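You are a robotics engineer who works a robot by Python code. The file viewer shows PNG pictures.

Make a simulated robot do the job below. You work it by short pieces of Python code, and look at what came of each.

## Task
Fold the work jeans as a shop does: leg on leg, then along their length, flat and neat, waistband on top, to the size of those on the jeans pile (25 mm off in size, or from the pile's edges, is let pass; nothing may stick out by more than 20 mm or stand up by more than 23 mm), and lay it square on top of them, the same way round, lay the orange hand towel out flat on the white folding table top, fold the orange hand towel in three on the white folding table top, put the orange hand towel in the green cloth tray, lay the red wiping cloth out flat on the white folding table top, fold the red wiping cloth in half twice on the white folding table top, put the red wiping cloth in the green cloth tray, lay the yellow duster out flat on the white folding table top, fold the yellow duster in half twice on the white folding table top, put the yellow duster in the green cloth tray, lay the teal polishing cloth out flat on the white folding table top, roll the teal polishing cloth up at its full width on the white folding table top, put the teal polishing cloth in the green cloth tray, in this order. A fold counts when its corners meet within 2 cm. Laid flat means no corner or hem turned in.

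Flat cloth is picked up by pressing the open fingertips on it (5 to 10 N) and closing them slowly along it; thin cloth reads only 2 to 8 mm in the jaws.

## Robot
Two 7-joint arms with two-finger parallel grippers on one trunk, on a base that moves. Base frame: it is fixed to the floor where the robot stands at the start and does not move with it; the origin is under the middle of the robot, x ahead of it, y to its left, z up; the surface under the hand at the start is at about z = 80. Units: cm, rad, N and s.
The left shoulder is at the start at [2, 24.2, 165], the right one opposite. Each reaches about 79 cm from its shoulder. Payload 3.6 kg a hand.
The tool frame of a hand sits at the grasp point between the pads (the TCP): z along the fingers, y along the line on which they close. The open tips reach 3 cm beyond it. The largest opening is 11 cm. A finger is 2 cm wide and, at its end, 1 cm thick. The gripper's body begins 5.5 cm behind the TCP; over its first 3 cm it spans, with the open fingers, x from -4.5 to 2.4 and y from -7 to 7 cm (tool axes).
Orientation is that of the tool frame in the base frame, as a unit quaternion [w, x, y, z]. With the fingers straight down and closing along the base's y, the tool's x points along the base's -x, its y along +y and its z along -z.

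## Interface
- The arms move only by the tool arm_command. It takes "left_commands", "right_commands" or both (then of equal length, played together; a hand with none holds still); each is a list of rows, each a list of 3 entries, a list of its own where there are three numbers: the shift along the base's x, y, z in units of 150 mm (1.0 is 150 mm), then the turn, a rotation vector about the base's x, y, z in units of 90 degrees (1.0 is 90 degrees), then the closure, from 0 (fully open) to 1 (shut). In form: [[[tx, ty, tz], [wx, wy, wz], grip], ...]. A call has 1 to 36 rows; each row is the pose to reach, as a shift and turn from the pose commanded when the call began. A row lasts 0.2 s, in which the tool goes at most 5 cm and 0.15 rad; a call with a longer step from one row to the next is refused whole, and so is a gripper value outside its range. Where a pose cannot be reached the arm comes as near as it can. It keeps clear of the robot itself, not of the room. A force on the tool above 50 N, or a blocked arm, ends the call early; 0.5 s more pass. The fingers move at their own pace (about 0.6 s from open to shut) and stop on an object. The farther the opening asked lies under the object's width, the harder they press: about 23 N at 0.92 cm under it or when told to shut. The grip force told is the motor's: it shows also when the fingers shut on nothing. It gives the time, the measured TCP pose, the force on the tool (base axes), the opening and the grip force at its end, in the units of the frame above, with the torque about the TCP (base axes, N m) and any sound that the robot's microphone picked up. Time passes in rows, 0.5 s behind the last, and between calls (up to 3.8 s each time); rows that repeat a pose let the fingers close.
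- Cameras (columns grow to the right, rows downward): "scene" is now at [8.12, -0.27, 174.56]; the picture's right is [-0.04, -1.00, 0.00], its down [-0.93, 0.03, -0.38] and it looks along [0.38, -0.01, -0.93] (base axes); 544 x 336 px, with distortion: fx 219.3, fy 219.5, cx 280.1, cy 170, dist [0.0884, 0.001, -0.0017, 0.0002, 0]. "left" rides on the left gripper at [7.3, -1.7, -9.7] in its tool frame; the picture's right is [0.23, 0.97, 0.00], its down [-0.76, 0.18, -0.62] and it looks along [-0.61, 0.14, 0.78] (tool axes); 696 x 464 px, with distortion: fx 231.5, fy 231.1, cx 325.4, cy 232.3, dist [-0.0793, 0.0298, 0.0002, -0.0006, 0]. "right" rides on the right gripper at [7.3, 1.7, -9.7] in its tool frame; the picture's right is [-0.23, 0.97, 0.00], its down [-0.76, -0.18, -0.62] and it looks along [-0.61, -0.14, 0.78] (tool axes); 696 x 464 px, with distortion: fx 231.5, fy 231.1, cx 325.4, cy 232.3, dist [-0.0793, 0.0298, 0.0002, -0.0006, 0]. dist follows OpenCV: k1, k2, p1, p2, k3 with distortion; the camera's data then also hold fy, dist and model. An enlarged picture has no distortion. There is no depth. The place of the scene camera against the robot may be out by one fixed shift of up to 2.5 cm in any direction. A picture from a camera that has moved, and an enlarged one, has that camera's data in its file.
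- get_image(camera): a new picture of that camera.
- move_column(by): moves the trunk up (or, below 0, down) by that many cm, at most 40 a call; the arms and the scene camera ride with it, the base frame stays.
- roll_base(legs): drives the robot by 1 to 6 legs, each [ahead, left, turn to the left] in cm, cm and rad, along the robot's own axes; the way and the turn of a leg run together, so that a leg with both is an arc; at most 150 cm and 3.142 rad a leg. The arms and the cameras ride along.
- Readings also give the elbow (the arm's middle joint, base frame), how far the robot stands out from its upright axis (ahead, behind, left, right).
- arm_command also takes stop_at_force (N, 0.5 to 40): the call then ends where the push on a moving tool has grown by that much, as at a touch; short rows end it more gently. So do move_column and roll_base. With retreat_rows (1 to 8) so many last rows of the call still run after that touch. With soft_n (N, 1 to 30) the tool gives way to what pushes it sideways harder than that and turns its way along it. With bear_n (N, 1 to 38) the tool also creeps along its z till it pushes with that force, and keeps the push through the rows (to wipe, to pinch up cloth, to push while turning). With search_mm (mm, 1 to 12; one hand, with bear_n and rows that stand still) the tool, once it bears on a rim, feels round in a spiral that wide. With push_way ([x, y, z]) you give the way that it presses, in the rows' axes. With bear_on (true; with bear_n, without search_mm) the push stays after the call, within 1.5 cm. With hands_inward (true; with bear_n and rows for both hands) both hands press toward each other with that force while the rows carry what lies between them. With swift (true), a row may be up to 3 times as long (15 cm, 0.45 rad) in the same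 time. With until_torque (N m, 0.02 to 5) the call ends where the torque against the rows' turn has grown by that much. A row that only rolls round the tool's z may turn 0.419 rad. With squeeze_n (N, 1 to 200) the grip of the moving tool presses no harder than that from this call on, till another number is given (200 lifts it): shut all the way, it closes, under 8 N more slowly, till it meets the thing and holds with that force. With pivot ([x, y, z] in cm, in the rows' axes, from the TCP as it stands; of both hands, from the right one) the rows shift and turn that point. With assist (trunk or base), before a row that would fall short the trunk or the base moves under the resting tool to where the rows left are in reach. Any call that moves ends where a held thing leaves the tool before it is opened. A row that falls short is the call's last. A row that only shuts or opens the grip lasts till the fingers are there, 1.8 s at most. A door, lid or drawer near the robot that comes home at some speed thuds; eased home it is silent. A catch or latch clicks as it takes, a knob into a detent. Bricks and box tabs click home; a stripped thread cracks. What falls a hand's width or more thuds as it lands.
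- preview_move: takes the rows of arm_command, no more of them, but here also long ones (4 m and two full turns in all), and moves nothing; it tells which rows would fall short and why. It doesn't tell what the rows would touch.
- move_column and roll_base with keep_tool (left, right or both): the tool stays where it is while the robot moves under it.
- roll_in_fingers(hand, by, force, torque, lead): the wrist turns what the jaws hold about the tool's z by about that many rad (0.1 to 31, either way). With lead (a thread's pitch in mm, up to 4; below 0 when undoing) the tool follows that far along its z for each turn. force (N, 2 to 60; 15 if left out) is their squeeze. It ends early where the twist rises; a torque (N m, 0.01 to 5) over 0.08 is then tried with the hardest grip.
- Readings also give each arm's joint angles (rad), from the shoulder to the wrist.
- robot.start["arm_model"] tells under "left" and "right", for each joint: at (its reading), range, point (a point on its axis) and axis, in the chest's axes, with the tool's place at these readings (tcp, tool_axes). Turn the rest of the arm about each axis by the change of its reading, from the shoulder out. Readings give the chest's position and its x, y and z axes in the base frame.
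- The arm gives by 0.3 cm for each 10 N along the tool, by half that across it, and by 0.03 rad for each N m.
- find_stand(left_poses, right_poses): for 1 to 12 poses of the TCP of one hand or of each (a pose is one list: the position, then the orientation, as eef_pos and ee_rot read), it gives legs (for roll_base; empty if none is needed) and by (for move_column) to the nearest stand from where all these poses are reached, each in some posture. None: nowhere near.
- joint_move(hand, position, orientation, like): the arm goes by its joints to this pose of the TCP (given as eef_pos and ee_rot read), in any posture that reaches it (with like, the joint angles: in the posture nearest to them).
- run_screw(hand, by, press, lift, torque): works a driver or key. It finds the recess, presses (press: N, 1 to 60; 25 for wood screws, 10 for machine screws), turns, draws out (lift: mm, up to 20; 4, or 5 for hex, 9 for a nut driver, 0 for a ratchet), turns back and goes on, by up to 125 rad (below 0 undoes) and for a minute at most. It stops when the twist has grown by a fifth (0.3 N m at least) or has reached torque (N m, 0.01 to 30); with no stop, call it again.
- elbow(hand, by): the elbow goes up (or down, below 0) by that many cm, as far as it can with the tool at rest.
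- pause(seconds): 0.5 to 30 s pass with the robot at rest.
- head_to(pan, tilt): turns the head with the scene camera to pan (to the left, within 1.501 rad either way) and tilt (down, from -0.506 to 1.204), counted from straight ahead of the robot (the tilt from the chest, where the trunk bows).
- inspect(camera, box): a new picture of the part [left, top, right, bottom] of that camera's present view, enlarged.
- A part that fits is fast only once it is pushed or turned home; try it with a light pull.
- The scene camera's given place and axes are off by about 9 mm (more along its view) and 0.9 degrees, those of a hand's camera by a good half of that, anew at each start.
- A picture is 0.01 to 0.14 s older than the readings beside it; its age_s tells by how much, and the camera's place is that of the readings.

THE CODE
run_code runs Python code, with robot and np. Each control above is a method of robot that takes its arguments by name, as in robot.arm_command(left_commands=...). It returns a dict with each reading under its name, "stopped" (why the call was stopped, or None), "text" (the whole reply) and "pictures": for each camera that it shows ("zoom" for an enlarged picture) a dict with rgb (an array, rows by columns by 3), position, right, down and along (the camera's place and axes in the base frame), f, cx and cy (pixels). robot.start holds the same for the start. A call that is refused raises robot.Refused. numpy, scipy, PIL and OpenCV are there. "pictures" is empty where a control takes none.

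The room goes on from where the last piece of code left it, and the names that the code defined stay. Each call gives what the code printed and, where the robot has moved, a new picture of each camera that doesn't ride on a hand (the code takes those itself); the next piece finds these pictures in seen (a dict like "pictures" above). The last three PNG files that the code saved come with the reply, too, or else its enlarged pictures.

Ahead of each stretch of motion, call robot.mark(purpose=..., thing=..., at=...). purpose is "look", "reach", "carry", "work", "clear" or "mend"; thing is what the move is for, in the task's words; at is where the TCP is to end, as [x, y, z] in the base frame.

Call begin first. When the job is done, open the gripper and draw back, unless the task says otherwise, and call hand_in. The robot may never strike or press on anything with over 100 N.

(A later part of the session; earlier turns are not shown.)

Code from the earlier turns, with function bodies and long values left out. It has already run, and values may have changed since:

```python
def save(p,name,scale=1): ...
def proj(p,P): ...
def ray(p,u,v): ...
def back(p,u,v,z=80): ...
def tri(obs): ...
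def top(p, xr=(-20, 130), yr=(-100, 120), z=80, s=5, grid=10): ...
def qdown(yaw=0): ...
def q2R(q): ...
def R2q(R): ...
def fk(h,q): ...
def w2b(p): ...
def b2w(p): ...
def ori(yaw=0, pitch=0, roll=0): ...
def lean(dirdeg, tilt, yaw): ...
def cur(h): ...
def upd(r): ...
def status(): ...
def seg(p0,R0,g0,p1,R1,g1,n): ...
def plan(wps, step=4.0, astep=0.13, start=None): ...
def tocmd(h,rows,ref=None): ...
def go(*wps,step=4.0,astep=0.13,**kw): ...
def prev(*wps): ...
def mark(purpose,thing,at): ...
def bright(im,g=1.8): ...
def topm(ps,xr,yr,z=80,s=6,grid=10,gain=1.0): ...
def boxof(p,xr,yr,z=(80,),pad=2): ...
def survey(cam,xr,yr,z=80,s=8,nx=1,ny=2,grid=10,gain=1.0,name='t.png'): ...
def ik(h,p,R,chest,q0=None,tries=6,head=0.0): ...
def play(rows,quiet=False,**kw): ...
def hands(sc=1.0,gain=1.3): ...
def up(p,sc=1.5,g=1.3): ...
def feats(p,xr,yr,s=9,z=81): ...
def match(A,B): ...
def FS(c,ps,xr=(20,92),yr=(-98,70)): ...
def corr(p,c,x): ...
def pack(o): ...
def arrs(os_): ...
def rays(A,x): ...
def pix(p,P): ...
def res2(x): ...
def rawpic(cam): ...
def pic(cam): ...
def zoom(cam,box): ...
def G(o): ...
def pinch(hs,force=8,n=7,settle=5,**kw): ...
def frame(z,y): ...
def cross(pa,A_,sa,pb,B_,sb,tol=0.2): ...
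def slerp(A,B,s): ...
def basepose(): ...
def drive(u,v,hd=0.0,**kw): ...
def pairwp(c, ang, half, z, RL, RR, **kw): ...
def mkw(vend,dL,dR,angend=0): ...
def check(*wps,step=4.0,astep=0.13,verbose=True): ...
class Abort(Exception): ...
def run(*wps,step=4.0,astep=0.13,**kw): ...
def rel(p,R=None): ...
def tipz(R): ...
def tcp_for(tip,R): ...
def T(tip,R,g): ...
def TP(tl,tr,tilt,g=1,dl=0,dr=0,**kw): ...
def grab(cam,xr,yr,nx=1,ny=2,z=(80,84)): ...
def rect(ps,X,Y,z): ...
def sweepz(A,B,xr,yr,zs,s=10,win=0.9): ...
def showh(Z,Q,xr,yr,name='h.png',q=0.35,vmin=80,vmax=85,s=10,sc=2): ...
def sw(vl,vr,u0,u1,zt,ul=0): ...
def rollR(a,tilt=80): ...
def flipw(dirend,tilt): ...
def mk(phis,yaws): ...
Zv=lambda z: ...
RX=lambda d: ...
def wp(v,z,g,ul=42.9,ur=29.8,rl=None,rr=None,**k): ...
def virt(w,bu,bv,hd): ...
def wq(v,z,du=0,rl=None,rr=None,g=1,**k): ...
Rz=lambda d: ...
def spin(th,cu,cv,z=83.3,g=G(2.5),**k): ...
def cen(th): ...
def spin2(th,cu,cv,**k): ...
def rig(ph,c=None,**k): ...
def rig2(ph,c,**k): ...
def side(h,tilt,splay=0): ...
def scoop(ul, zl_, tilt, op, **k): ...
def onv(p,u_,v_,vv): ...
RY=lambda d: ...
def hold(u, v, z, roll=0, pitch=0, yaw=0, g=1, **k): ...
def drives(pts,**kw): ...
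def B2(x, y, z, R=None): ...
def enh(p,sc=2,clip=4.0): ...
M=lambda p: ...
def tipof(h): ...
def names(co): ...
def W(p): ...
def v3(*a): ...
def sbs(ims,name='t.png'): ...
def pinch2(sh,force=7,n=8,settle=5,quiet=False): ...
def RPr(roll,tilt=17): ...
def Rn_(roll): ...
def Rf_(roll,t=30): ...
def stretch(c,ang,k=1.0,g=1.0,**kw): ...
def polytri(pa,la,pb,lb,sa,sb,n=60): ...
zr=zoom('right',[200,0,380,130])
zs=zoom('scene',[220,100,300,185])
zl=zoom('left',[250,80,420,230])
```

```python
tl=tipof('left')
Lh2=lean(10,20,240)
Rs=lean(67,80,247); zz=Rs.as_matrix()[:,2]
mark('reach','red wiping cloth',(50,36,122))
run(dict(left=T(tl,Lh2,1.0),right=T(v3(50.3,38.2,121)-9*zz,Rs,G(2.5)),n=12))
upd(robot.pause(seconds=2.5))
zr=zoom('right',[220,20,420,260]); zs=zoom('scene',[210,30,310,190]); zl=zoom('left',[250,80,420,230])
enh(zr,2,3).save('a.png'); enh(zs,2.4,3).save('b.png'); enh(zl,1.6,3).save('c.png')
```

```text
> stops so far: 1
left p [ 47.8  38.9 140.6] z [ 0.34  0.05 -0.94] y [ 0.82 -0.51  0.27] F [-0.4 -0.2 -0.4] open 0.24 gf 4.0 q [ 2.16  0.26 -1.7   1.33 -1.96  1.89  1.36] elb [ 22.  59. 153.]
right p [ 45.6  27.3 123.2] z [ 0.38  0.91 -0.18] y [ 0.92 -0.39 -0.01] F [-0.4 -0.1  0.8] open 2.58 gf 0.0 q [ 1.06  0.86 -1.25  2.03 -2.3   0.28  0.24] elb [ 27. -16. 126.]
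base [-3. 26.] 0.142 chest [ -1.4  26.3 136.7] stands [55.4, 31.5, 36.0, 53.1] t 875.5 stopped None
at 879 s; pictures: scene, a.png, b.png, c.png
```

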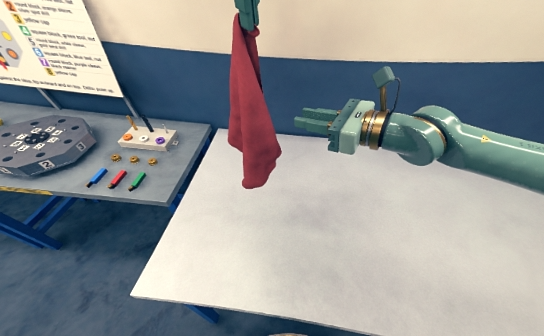

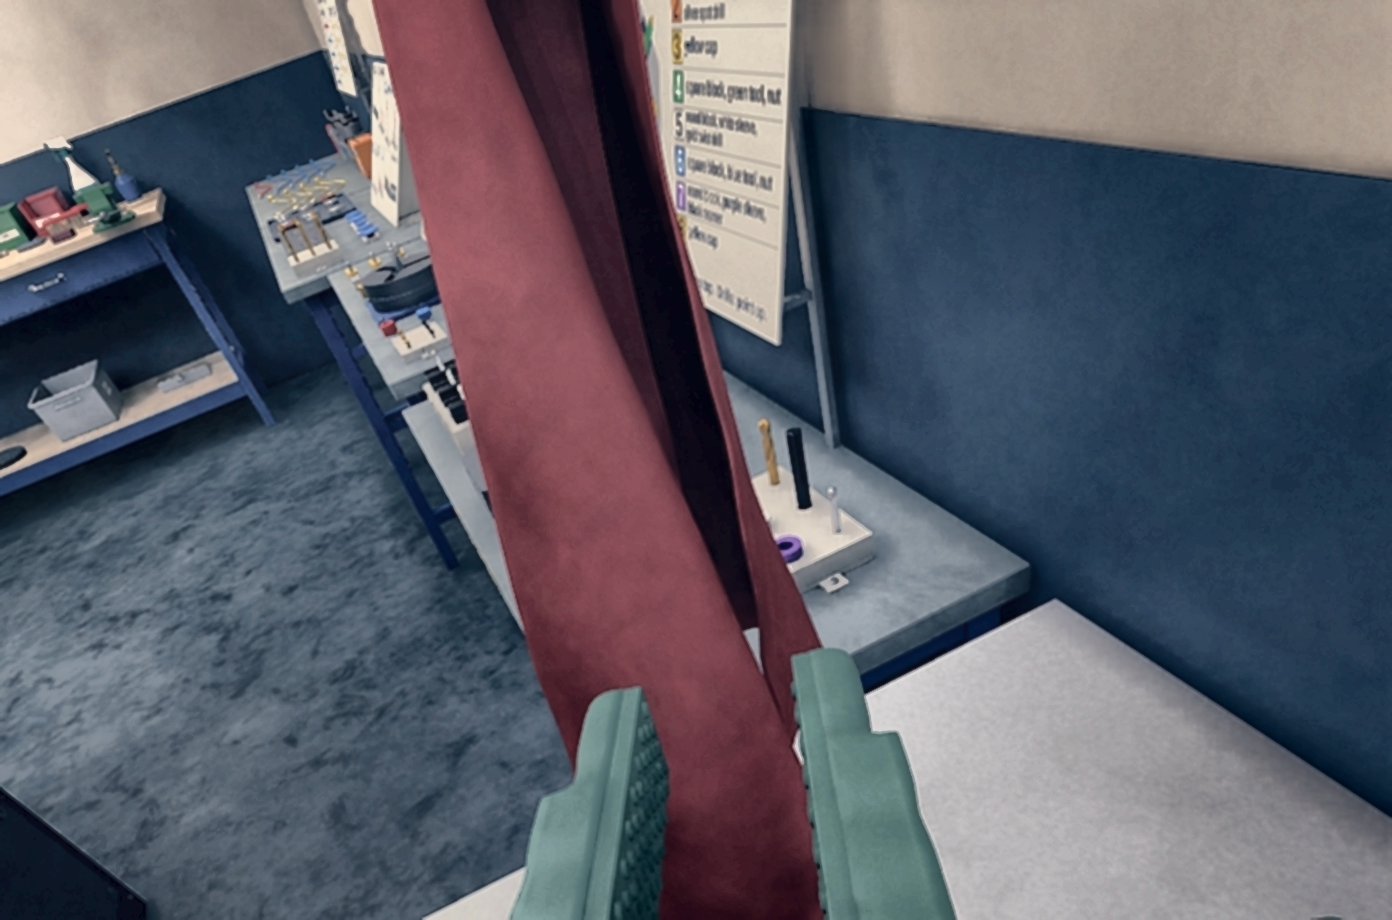

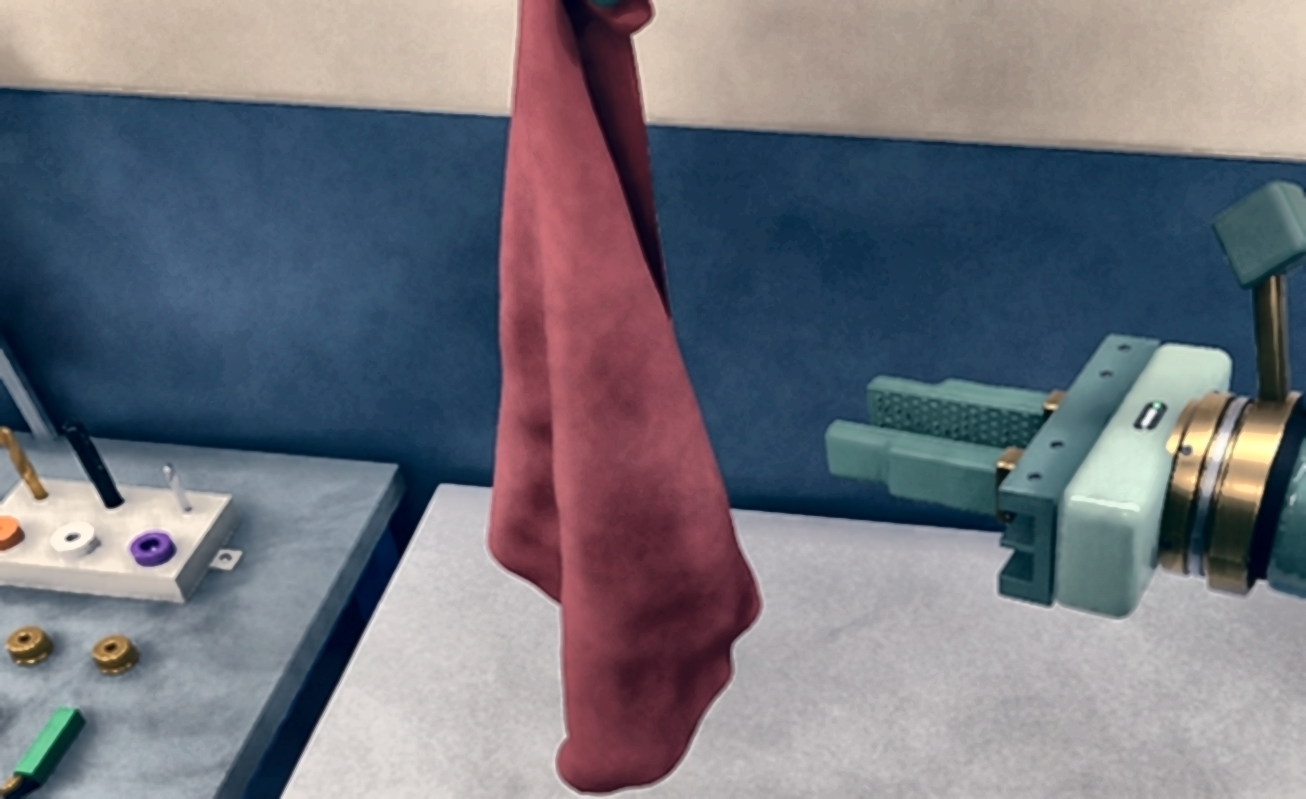

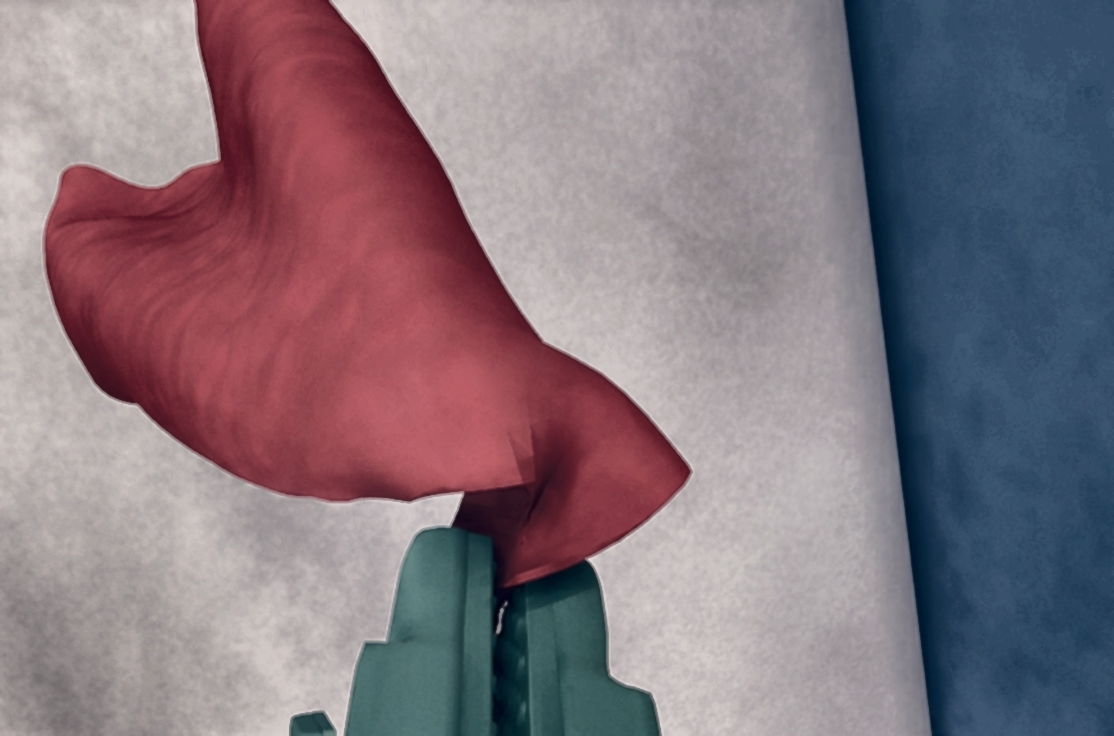

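```python
hem=[(636,0),(660,150),(690,270),(715,390),(737,510),(752,600),(765,680),(795,750)]
polytri(zs,[(635,45),(645,110),(655,200),(666,300)],zr,hem,2.4,2,n=200)
# hem plane from the right camera: rays
cam=zr['position']; print('cam',cam)
for x,y in hem: 
    d=ray(zr,x/2,y/2); 
    d=d[1] if isinstance(d,tuple) else d
    t=(38.3-cam[1])/d[1]; print('hem',np.round(cam+t*d,1))
for x,y in [(490,0),(545,150),(600,300),(670,470),(740,620),(790,760)]:
    d=ray(zr,x/2,y/2); d=d[1] if isinstance(d,tuple) else d
    t=(38.3-cam[1])/d[1]; print('lobe',np.round(cam+t*d,1))
z5=zoom('right',[290,150,370,250]); enh(z5,2,4).save('a.png')
```

```text
(635, 45) [ 52.3  39.4 132.7] 1.53 [636.   0.]
(645, 110) [ 51.8  38.9 131.8] 0.48 [636.   0.]
(655, 200) [ 51.2  38.6 129.1] 0.0 [661. 152.]
(666, 300) [ 51.2  38.4 124.9] 0.0 [711. 372.]
cam [ 43.93796537  18.30081748 132.74534926]
hem [ 51.3  38.3 131.4]
hem [ 51.1  38.3 129.2]
hem [ 51.2  38.3 127. ]
hem [ 51.1  38.3 124.4]
hem [ 51.   38.3 121.3]
hem [ 50.8  38.3 118.5]
hem [ 50.6  38.3 115.5]
hem [ 51.1  38.3 112. ]
lobe [ 48.7  38.3 132. ]
lobe [ 48.9  38.3 129.9]
lobe [ 49.1  38.3 127.2]
lobe [ 49.5  38.3 123.1]
lobe [ 50.3  38.3 118. ]
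lobe [ 50.8  38.3 111.7]
at 879 s; pictures: a.png
```

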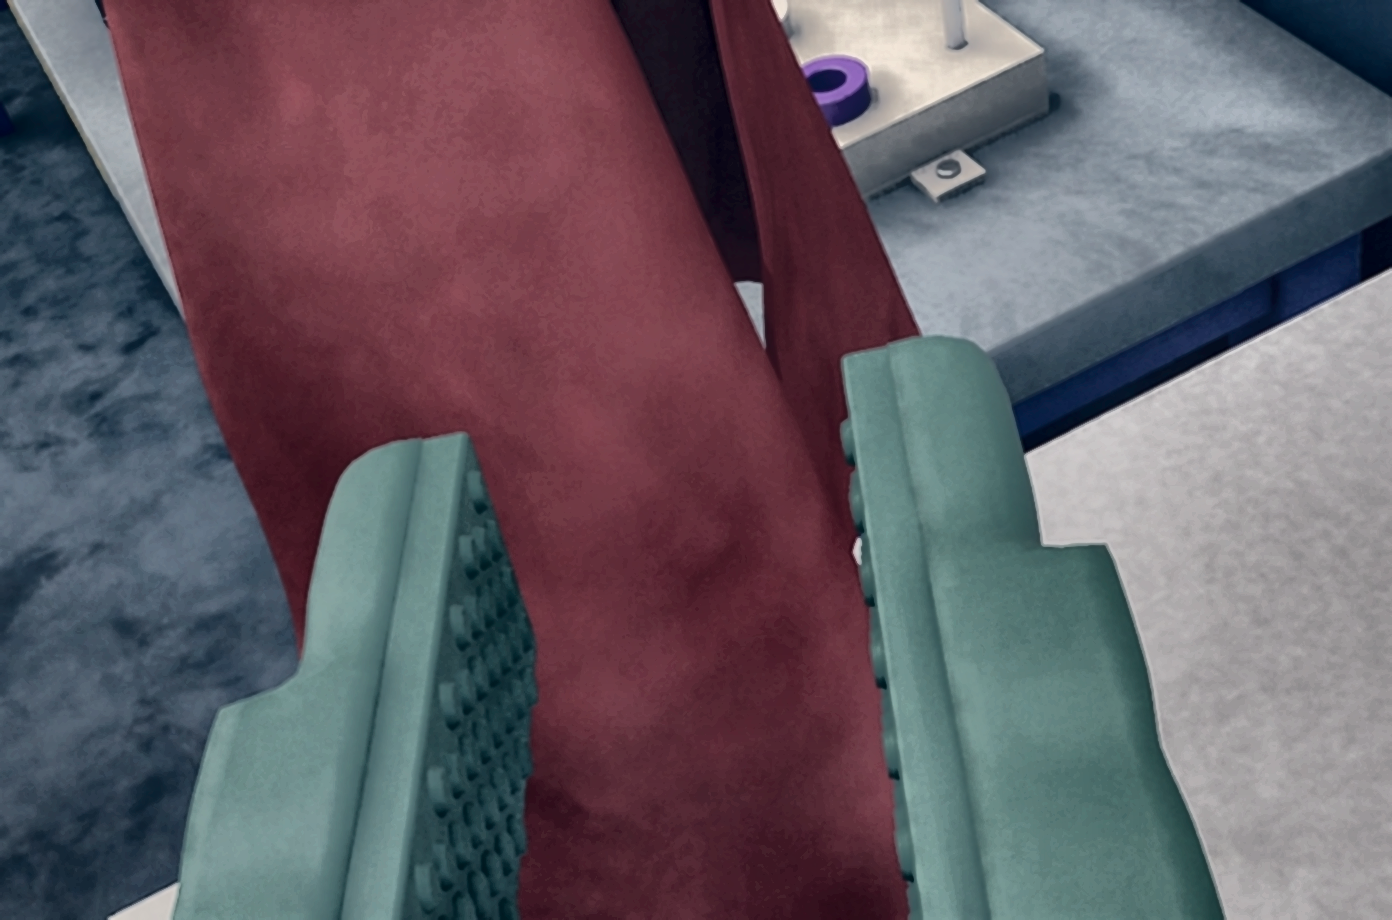

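```python
H=v3(51.2,38.4,125); rt=Rs.as_matrix()[:,1]; print(rt)
tipA=H+2.5*zz+0.55*rt
run(dict(right=T(tipA-5*zz,Rs,G(1.8))),dict(right=T(tipA,Rs,G(1.8)),step=1.5))
zr=zoom('right',[240,100,400,270]); zs=zoom('scene',[210,60,310,190])
enh(zr,1.8,3).save('a.png'); enh(zs,2.2,3).save('b.png')
```

```text
[ 9.20504853e-01 -3.90731128e-01 -1.11022302e-16]
  > stops so far: 1
left p [ 47.9  38.9 140.4] z [ 0.34  0.05 -0.94] y [ 0.82 -0.51  0.26] F [-0.2 -0.5  0.1] open 0.24 gf 4.0 q [ 2.16  0.26 -1.7   1.33 -1.97  1.88  1.36] elb [ 23.  59. 153.]
right p [ 51.4  37.9 125. ] z [ 0.38  0.91 -0.17] y [ 0.92 -0.39 -0.01] F [ 0.1 -0.4 -0.2] open 1.79 gf 0.1 q [ 1.21  0.49 -1.31  1.66 -2.26  0.32  0.2 ] elb [ 32.  -6. 126.]
base [-3. 26.] 0.142 chest [ -1.3  26.2 136.7] stands [58.5, 31.5, 36.1, 43.4] t 881.0 stopped None
at 882 s; pictures: scene, a.png, b.png
```

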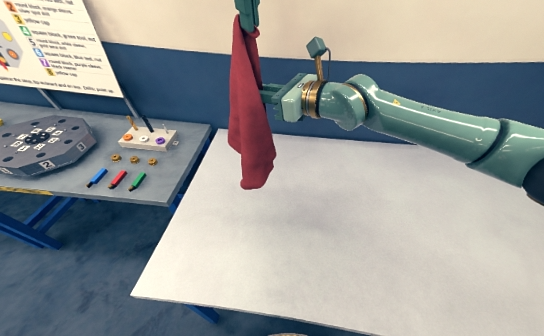

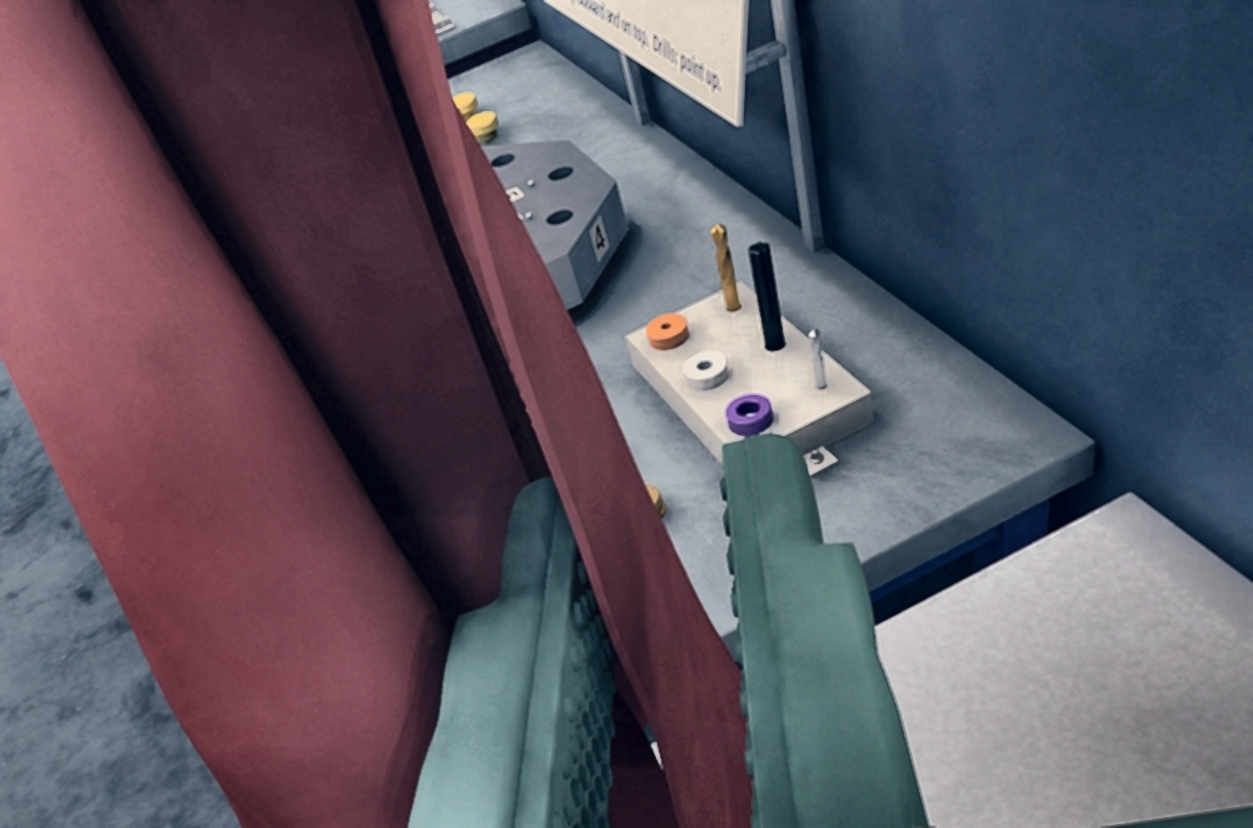

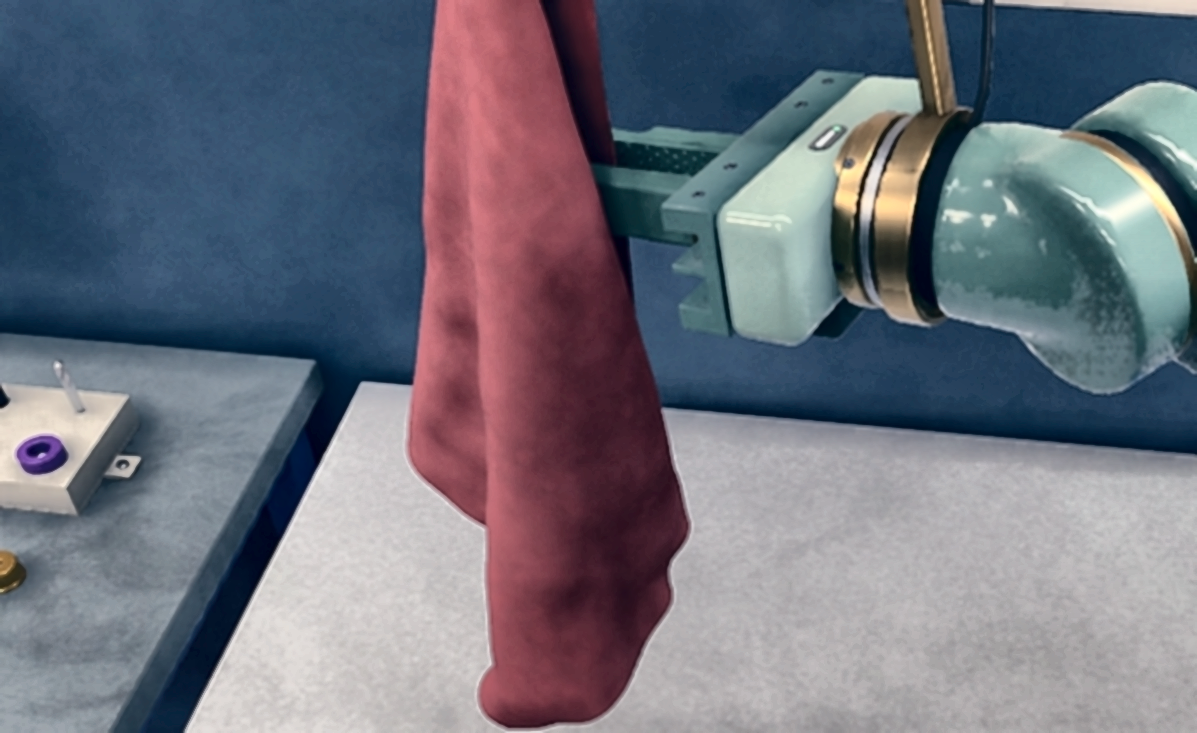

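```python
tipB=tipA+v3(0,0,-9.8)+0.4*rt
run(dict(right=T(tipB,Rs,G(1.8)),step=1.5))
zr=zoom('right',[240,100,400,290]); zs=zoom('scene',[210,80,310,200])
enh(zr,1.8,3).save('a.png'); enh(zs,2.2,3).save('b.png')
```

```text
> stops so far: 1
left p [ 47.9  38.9 140.4] z [ 0.34  0.05 -0.94] y [ 0.82 -0.51  0.26] F [ 0.  -0.2  0.2] open 0.24 gf 3.9 q [ 2.16  0.26 -1.7   1.33 -1.96  1.89  1.36] elb [ 22.  59. 153.]
right p [ 51.8  37.5 115.3] z [ 0.39  0.91 -0.17] y [ 0.92 -0.39  0.  ] F [0.  0.4 0.1] open 1.79 gf 0.0 q [ 1.1   0.46 -1.42  1.51 -2.2   0.08  0.14] elb [ 31.  -5. 123.]
base [-3. 26.] 0.142 chest [ -1.3  26.2 136.6] stands [59.0, 31.5, 36.1, 42.5] t 883.7 stopped None
at 884 s; pictures: scene, a.png, b.png
```

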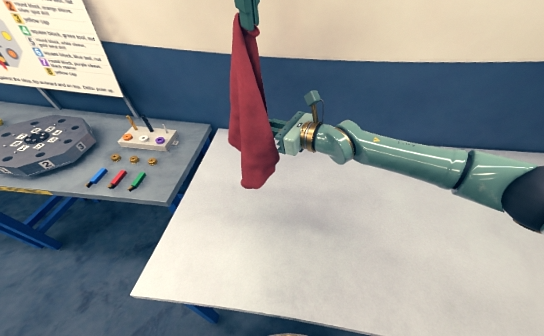

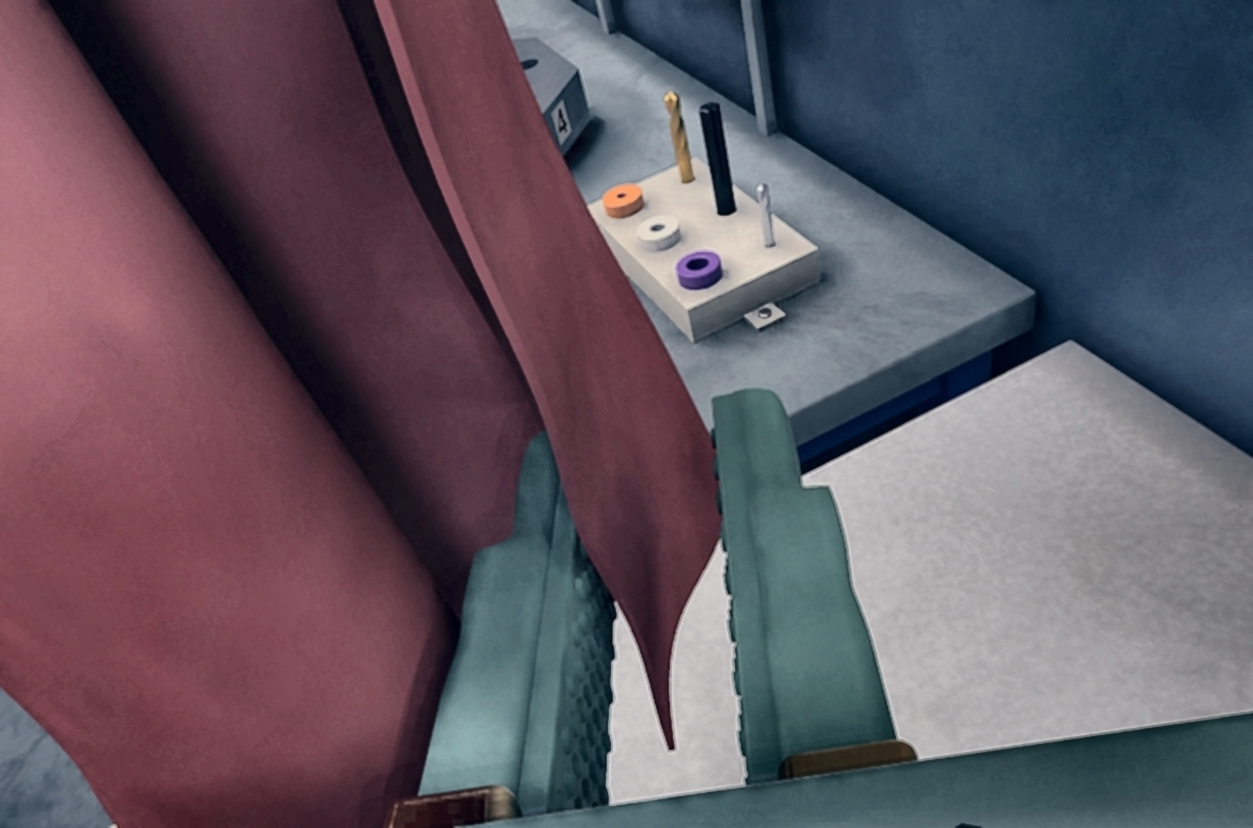

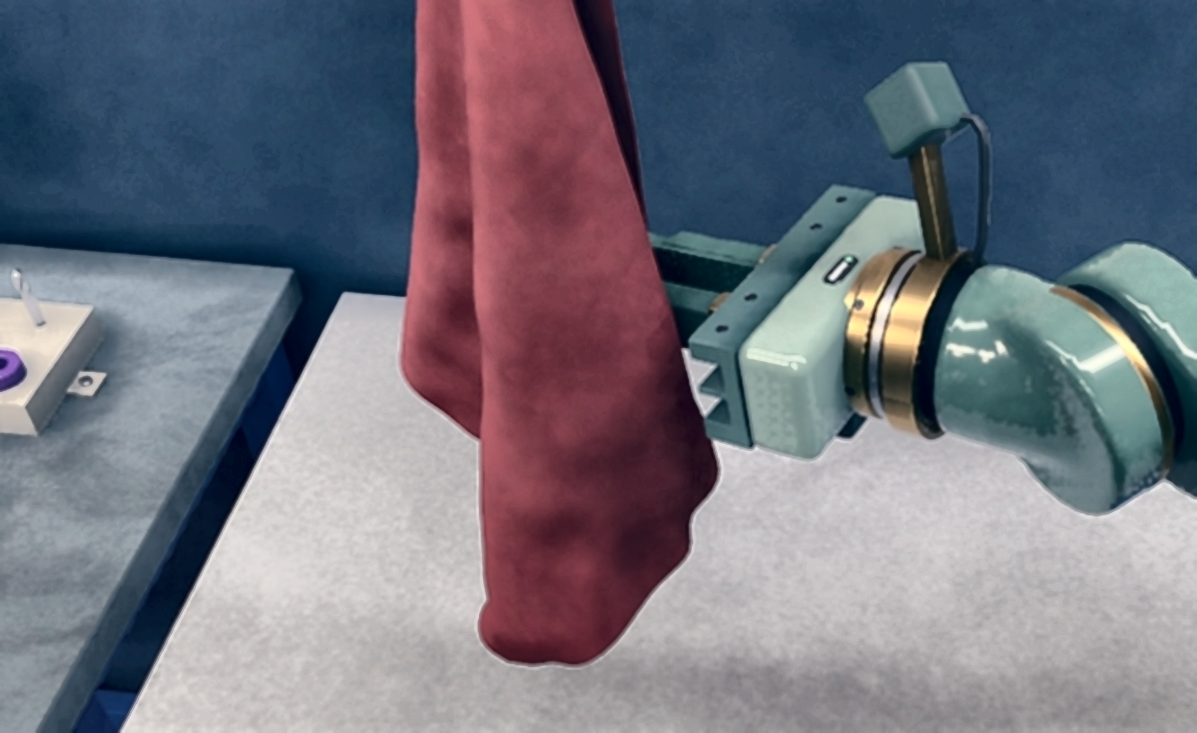

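```python
p,R=cur('right')
for z in (111.3,111.8,112.3):
    K=back(zr,672/1.8,750/1.8,z); print(z,np.round(K,1),np.round(R.inv().apply(K-tipof('right')),1))
K=back(zr,672/1.8,750/1.8,111.8)
tipC=K+2.3*zz+0.9*Rs.as_matrix()[:,0]
print(tipC-tipof('right'))
run(dict(right=T(tipC,Rs,G(1.8)),step=1.2))
zr=zoom('right',[240,100,400,290]); enh(zr,1.8,3).save('a.png')
```

```text
111.3 [ 51.2  37.3 111.3] [-4.  -0.5 -2.7]
111.8 [ 51.1  37.  111.8] [-3.6 -0.4 -3.1]
112.3 [ 51.1  36.6 112.3] [-3.2 -0.3 -3.5]
[-0.8679738  -0.98094952 -2.52903119]
  > stops so far: 1
left p [ 47.8  38.9 140.4] z [ 0.34  0.05 -0.94] y [ 0.82 -0.51  0.26] F [ 0.3  0.2 -0.3] open 0.24 gf 3.5 q [ 2.16  0.26 -1.7   1.33 -1.96  1.89  1.36] elb [ 22.  59. 153.]
right p [ 51.1  36.4 112.7] z [ 0.39  0.91 -0.17] y [ 0.92 -0.39  0.  ] F [ 0.8 -0.6  0. ] open 1.79 gf 0.0 q [ 1.05  0.48 -1.42  1.51 -2.2   0.03  0.12] elb [ 30.  -6. 122.]
base [-3. 26.] 0.142 chest [ -1.3  26.2 136.6] stands [58.0, 31.5, 36.0, 43.1] t 885.5 stopped None
at 886 s; pictures: scene, a.png
```

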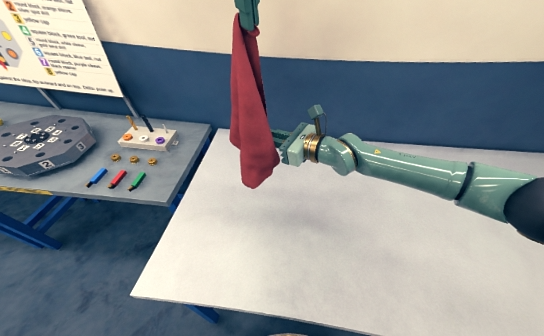

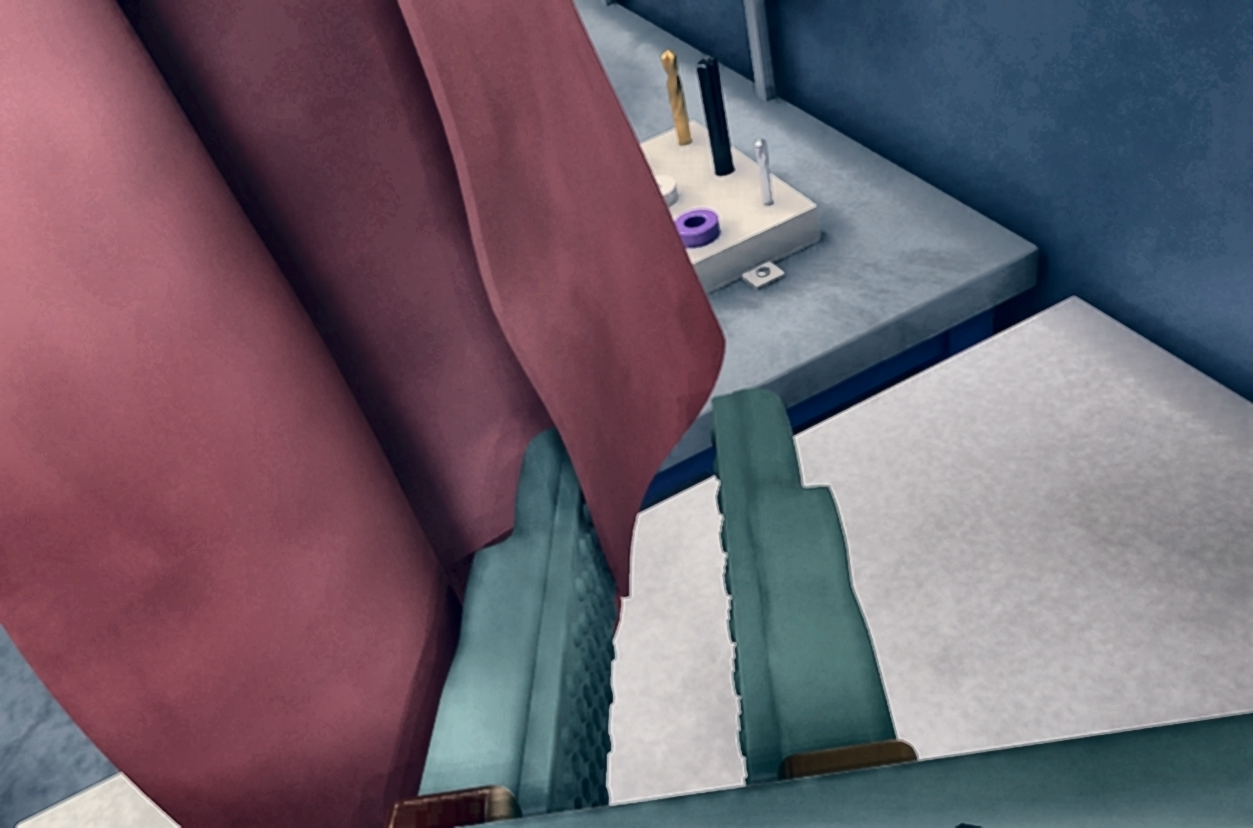

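```python
p,R=cur('right')
K=back(zr,625/1.8,597/1.8,111.8); loc=R.inv().apply(K-tipof('right')); print(np.round(loc,2))
adv=float(np.clip(2.0+loc[2],0,0.8))
q=tipof('right')+adv*zz-0.5*rt+v3(0,0,0.2)
go(dict(right=T(q,Rs,G(1.0)),n=2),dict(right=T(q,Rs,1.0),n=2))
zr=zoom('right',[260,130,400,270]); enh(zr,1.6,3).save('a.png')
```

```text
[-0.81 -0.65 -2.54]
  > stops so far: 1
left p [ 47.8  38.9 140.4] z [ 0.34  0.05 -0.94] y [ 0.82 -0.51  0.26] F [ 0.6  1.2 -0.3] open 0.24 gf 4.0 q [ 2.16  0.26 -1.7   1.33 -1.96  1.89  1.36] elb [ 22.  59. 153.]
right p [ 50.6  36.6 113. ] z [ 0.38  0.91 -0.18] y [ 0.92 -0.39 -0.  ] F [ 0.3 -0.7 -1.2] open 0.21 gf 23.2 q [ 1.04  0.49 -1.41  1.53 -2.2   0.05  0.12] elb [ 30.  -5. 121.]
base [-3. 26.] 0.142 chest [ -1.3  26.2 136.6] stands [56.9, 31.5, 36.0, 43.2] t 887.5 stopped None
at 888 s; pictures: scene, a.png
```

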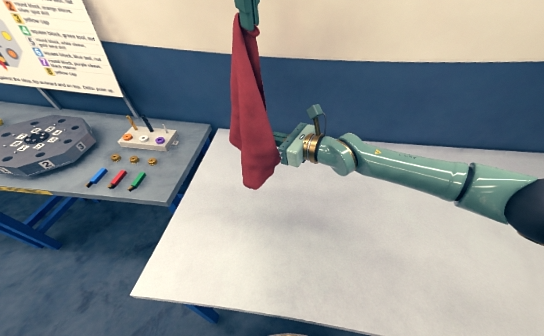

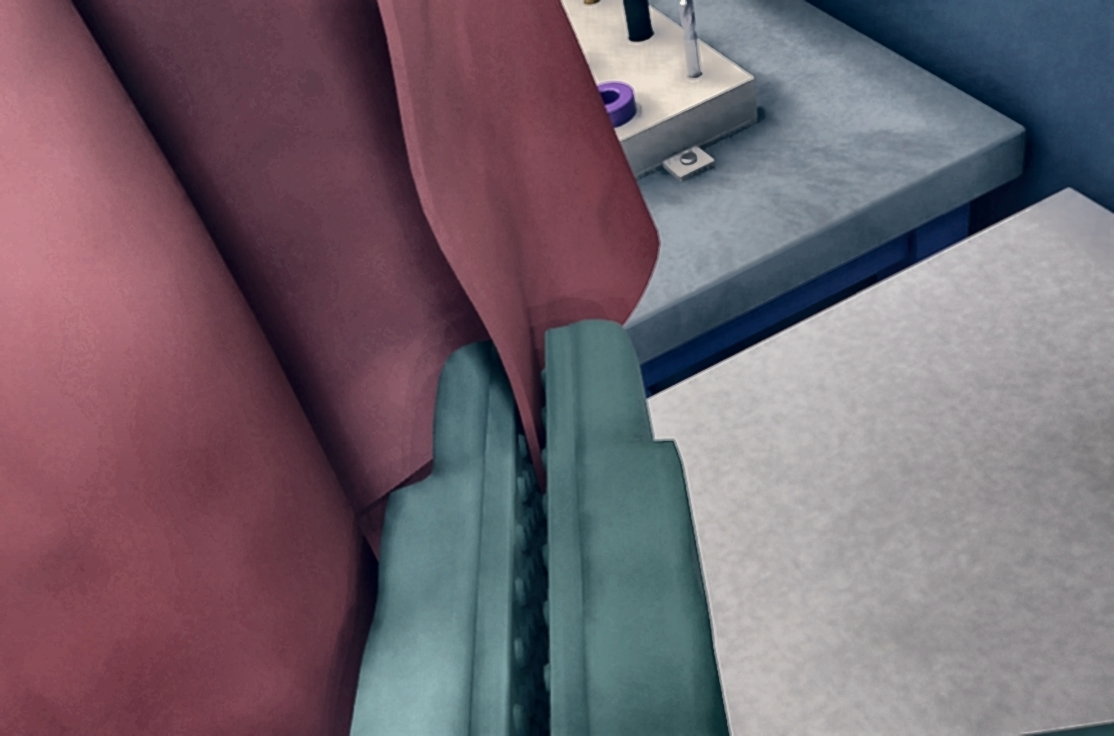

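```python
tl,tr=tipof('left'),tipof('right')
bu,bv,bh=basepose(); HD=np.degrees(bh)
def RB_(x,y,z): return v3(bu,bv,0)+Rz(HD).apply([x,y,z])
LF=Rz(HD)*lean(0,28,92); RF=Rz(HD)*lean(0,28,268)
L0,R0=cur('left')[1],cur('right')[1]
mid0=(tl+tr)/2; mid1=RB_(62,0,114); ly=Rz(HD).apply([0,1,0])
wps=[]
for t in (0.15,0.3,0.5,0.75,1.0):
    a=np.radians(84)*(1-t); Ln=24.5+1.3*t
    m=mid0*(1-t)+mid1*t; d=(ly*np.cos(a)+v3(0,0,1)*np.sin(a))*Ln/2
    wps.append(dict(left=T(m+d,slerp(L0,LF,t),1.0),right=T(m-d,slerp(R0,RF,t),1.0)))
mark('work','red wiping cloth',wps[-1]['left'][0])
run(*wps,step=3.0)
ps=pic('scene'); zs=zoom('scene',boxof(ps,(55,62),(12,56),(80,122))); enh(zs,2.4,2).save('a.png'); hands()
```

```text
> stops so far: 1
left p [ 55.   47.5 116.6] z [ 0.47  0.07 -0.88] y [-0.87 -0.16 -0.47] F [-0.3  0.3  0.1] open 0.24 gf 4.0 q [ 1.84  0.39 -2.05  1.42 -2.07  1.14 -0.69] elb [ 25.  64. 143.]
right p [ 58.8  21.8 116.6] z [ 0.46  0.07 -0.88] y [0.88 0.09 0.47] F [-0.7  0.2  0.2] open 0.21 gf 22.9 q [ 1.96  0.3  -2.25  1.41 -1.87  0.98 -0.63] elb [ 34.  -0. 145.]
base [-3. 26.] 0.142 chest [ -1.3  26.2 136.7] stands [62.7, 31.5, 41.2, 39.1] t 892.7 stopped None
at 894 s; pictures: scene, a.png, hands.png
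```

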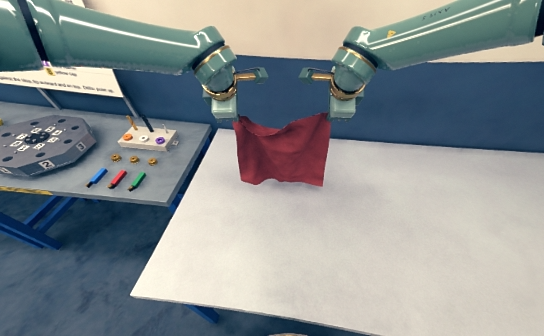

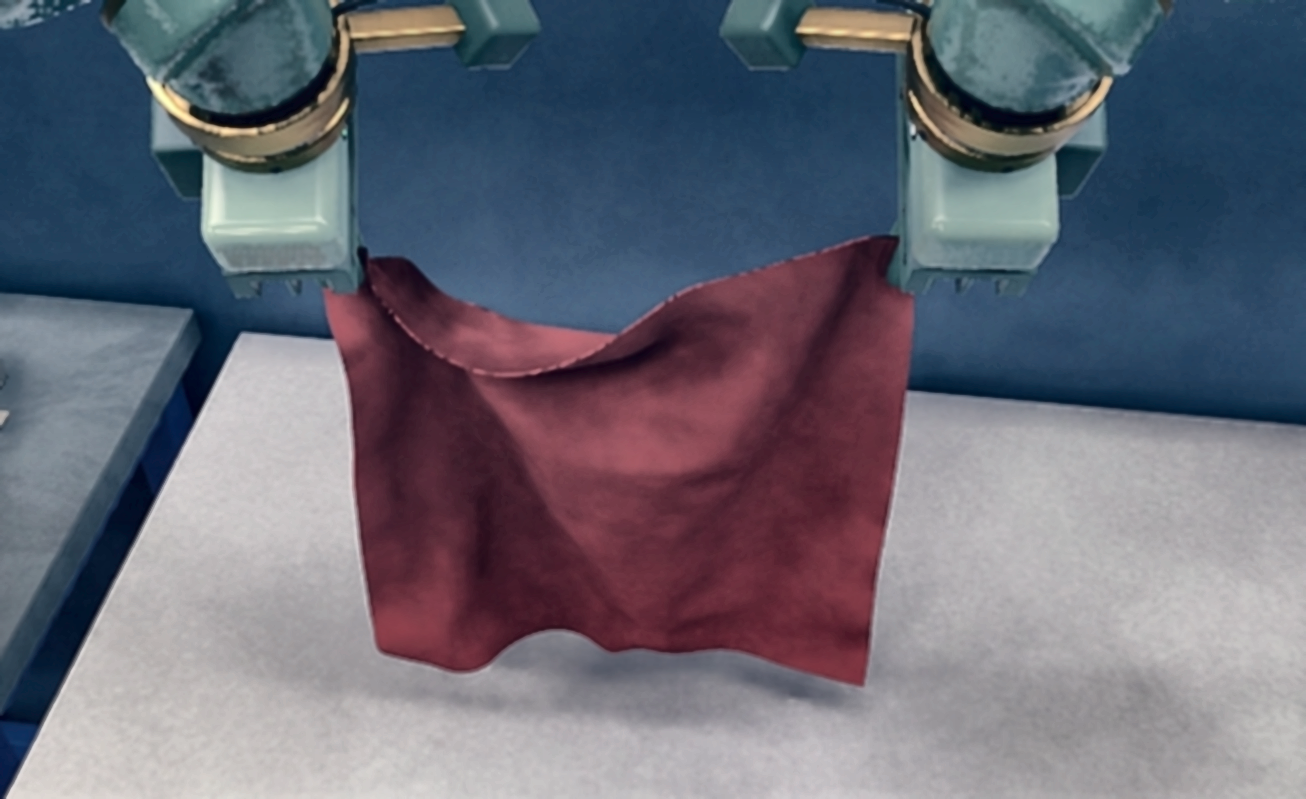

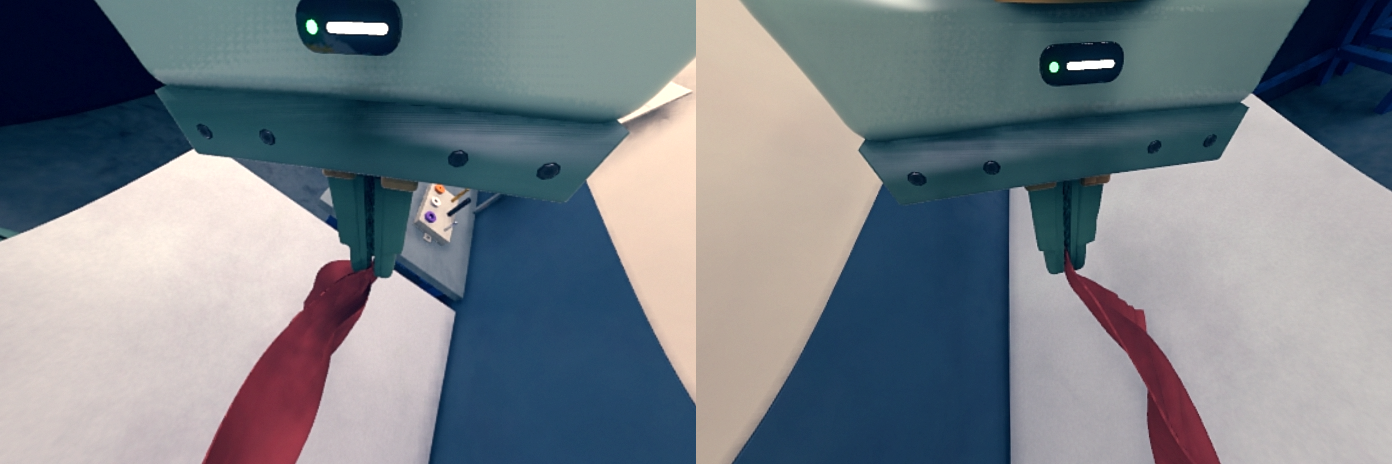

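```python
def Hs(x,z,half,tilt,g=1.0,**k):
    return dict(left=T(RB_(x,half,z),Rz(HD)*lean(0,tilt,92),g),right=T(RB_(x,-half,z),Rz(HD)*lean(0,tilt,268),g),**k)
run(Hs(63,113.5,13.8,28),step=1)
ps=pic('scene'); zs=zoom('scene',boxof(ps,(55,62),(12,56),(80,122))); enh(zs,2.4,2).save('a.png'); hands()
print(tipof('left'),tipof('right'))
```

```text
> stops so far: 1
left p [ 56.   48.3 116.3] z [ 0.46  0.07 -0.89] y [-0.87 -0.16 -0.46] F [-0.1 -0.2 -0.3] open 0.24 gf 4.2 q [ 1.82  0.38 -2.05  1.36 -2.04  1.13 -0.75] elb [ 25.  64. 142.]
right p [ 59.8  21.  116. ] z [ 0.47  0.07 -0.88] y [0.88 0.09 0.47] F [0.3 0.3 0. ] open 0.21 gf 22.6 q [ 1.93  0.32 -2.25  1.38 -1.86  0.96 -0.66] elb [ 34.  -1. 144.]
base [-3. 26.] 0.142 chest [ -1.3  26.2 136.7] stands [63.8, 31.5, 41.1, 39.5] t 894.9 stopped None
[ 57.39831666  48.54874082 113.60360646] [ 61.24272074  21.19080447 113.32820215]
at 896 s; pictures: scene, a.png, hands.png
```

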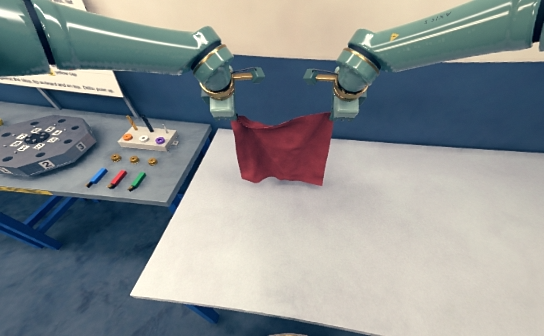

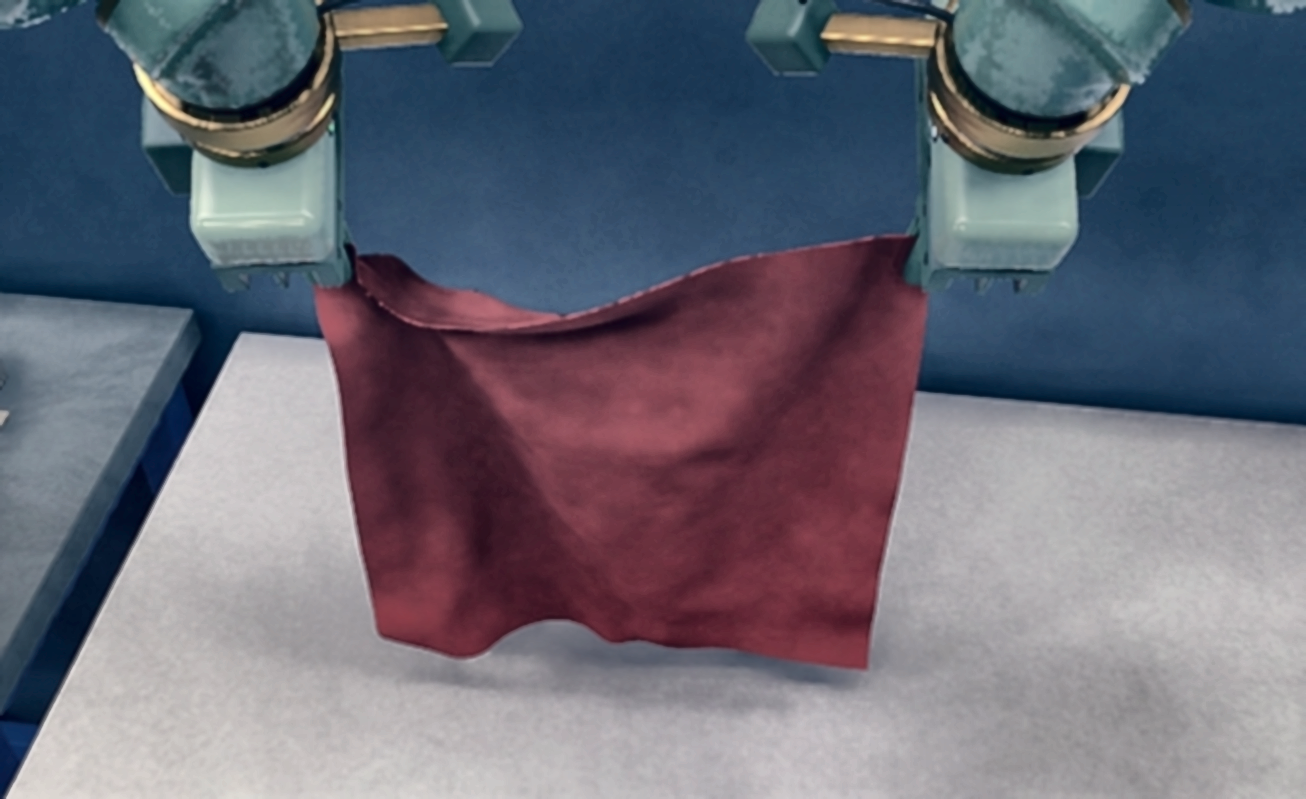

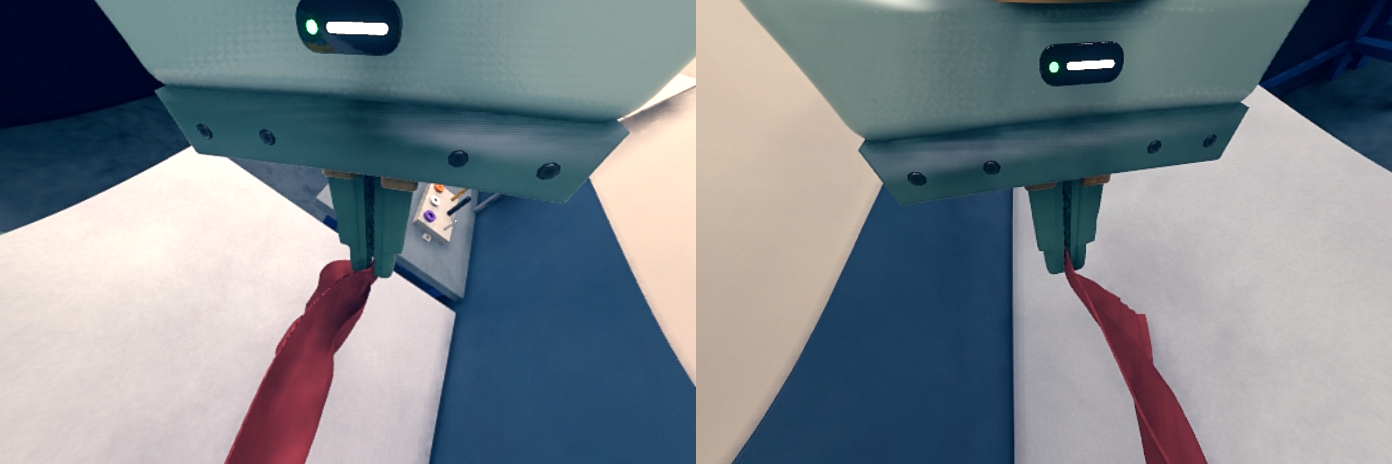

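```python
for xy in [(867,668),(378,634)]:
    d=ray(zs,xy[0]/2.4,xy[1]/2.4); d=d[1] if isinstance(d,tuple) else d
    n=Rz(HD).apply([1,0,0]); t=np.dot(RB_(63,0,0)-zs['position'],n)/np.dot(d,n); print(np.round(zs['position']+t*d,1))
wps=[Hs(68,113,14.4,33),Hs(65,108.5,14.4,32),Hs(52,96,14.4,30),Hs(41,86.5,14.4,28),Hs(36.5,83.3,14.4,28),Hs(34.5,81.9,14.4,28)]
print(check(*wps,step=2.5))
```

```text
[61.6 19.1 82.1]
[57.2 49.7 85.7]
PREVIEW(23 rows): left hand would fall short: row 18, 19, 20, 21, 22, 23 (row 18: joint 3, 5 at its end (1 is at the shoulder); short by 2.6 cm and 0.017 rad; another posture of the arm reaches the last pose; with assist the robot looks for a place from which the rows are in reach)
right hand would fall short: row 18, 19, 20, 21, 22, 23 (row 18: joint 3, 5 at its end (1 is at the shoulder); short by 2.4 cm and 0.0 rad; another posture of the arm reaches the last pose; with assist the robot looks for a place from which the rows are in reach)
False
at 897 s; pictures: scene
```

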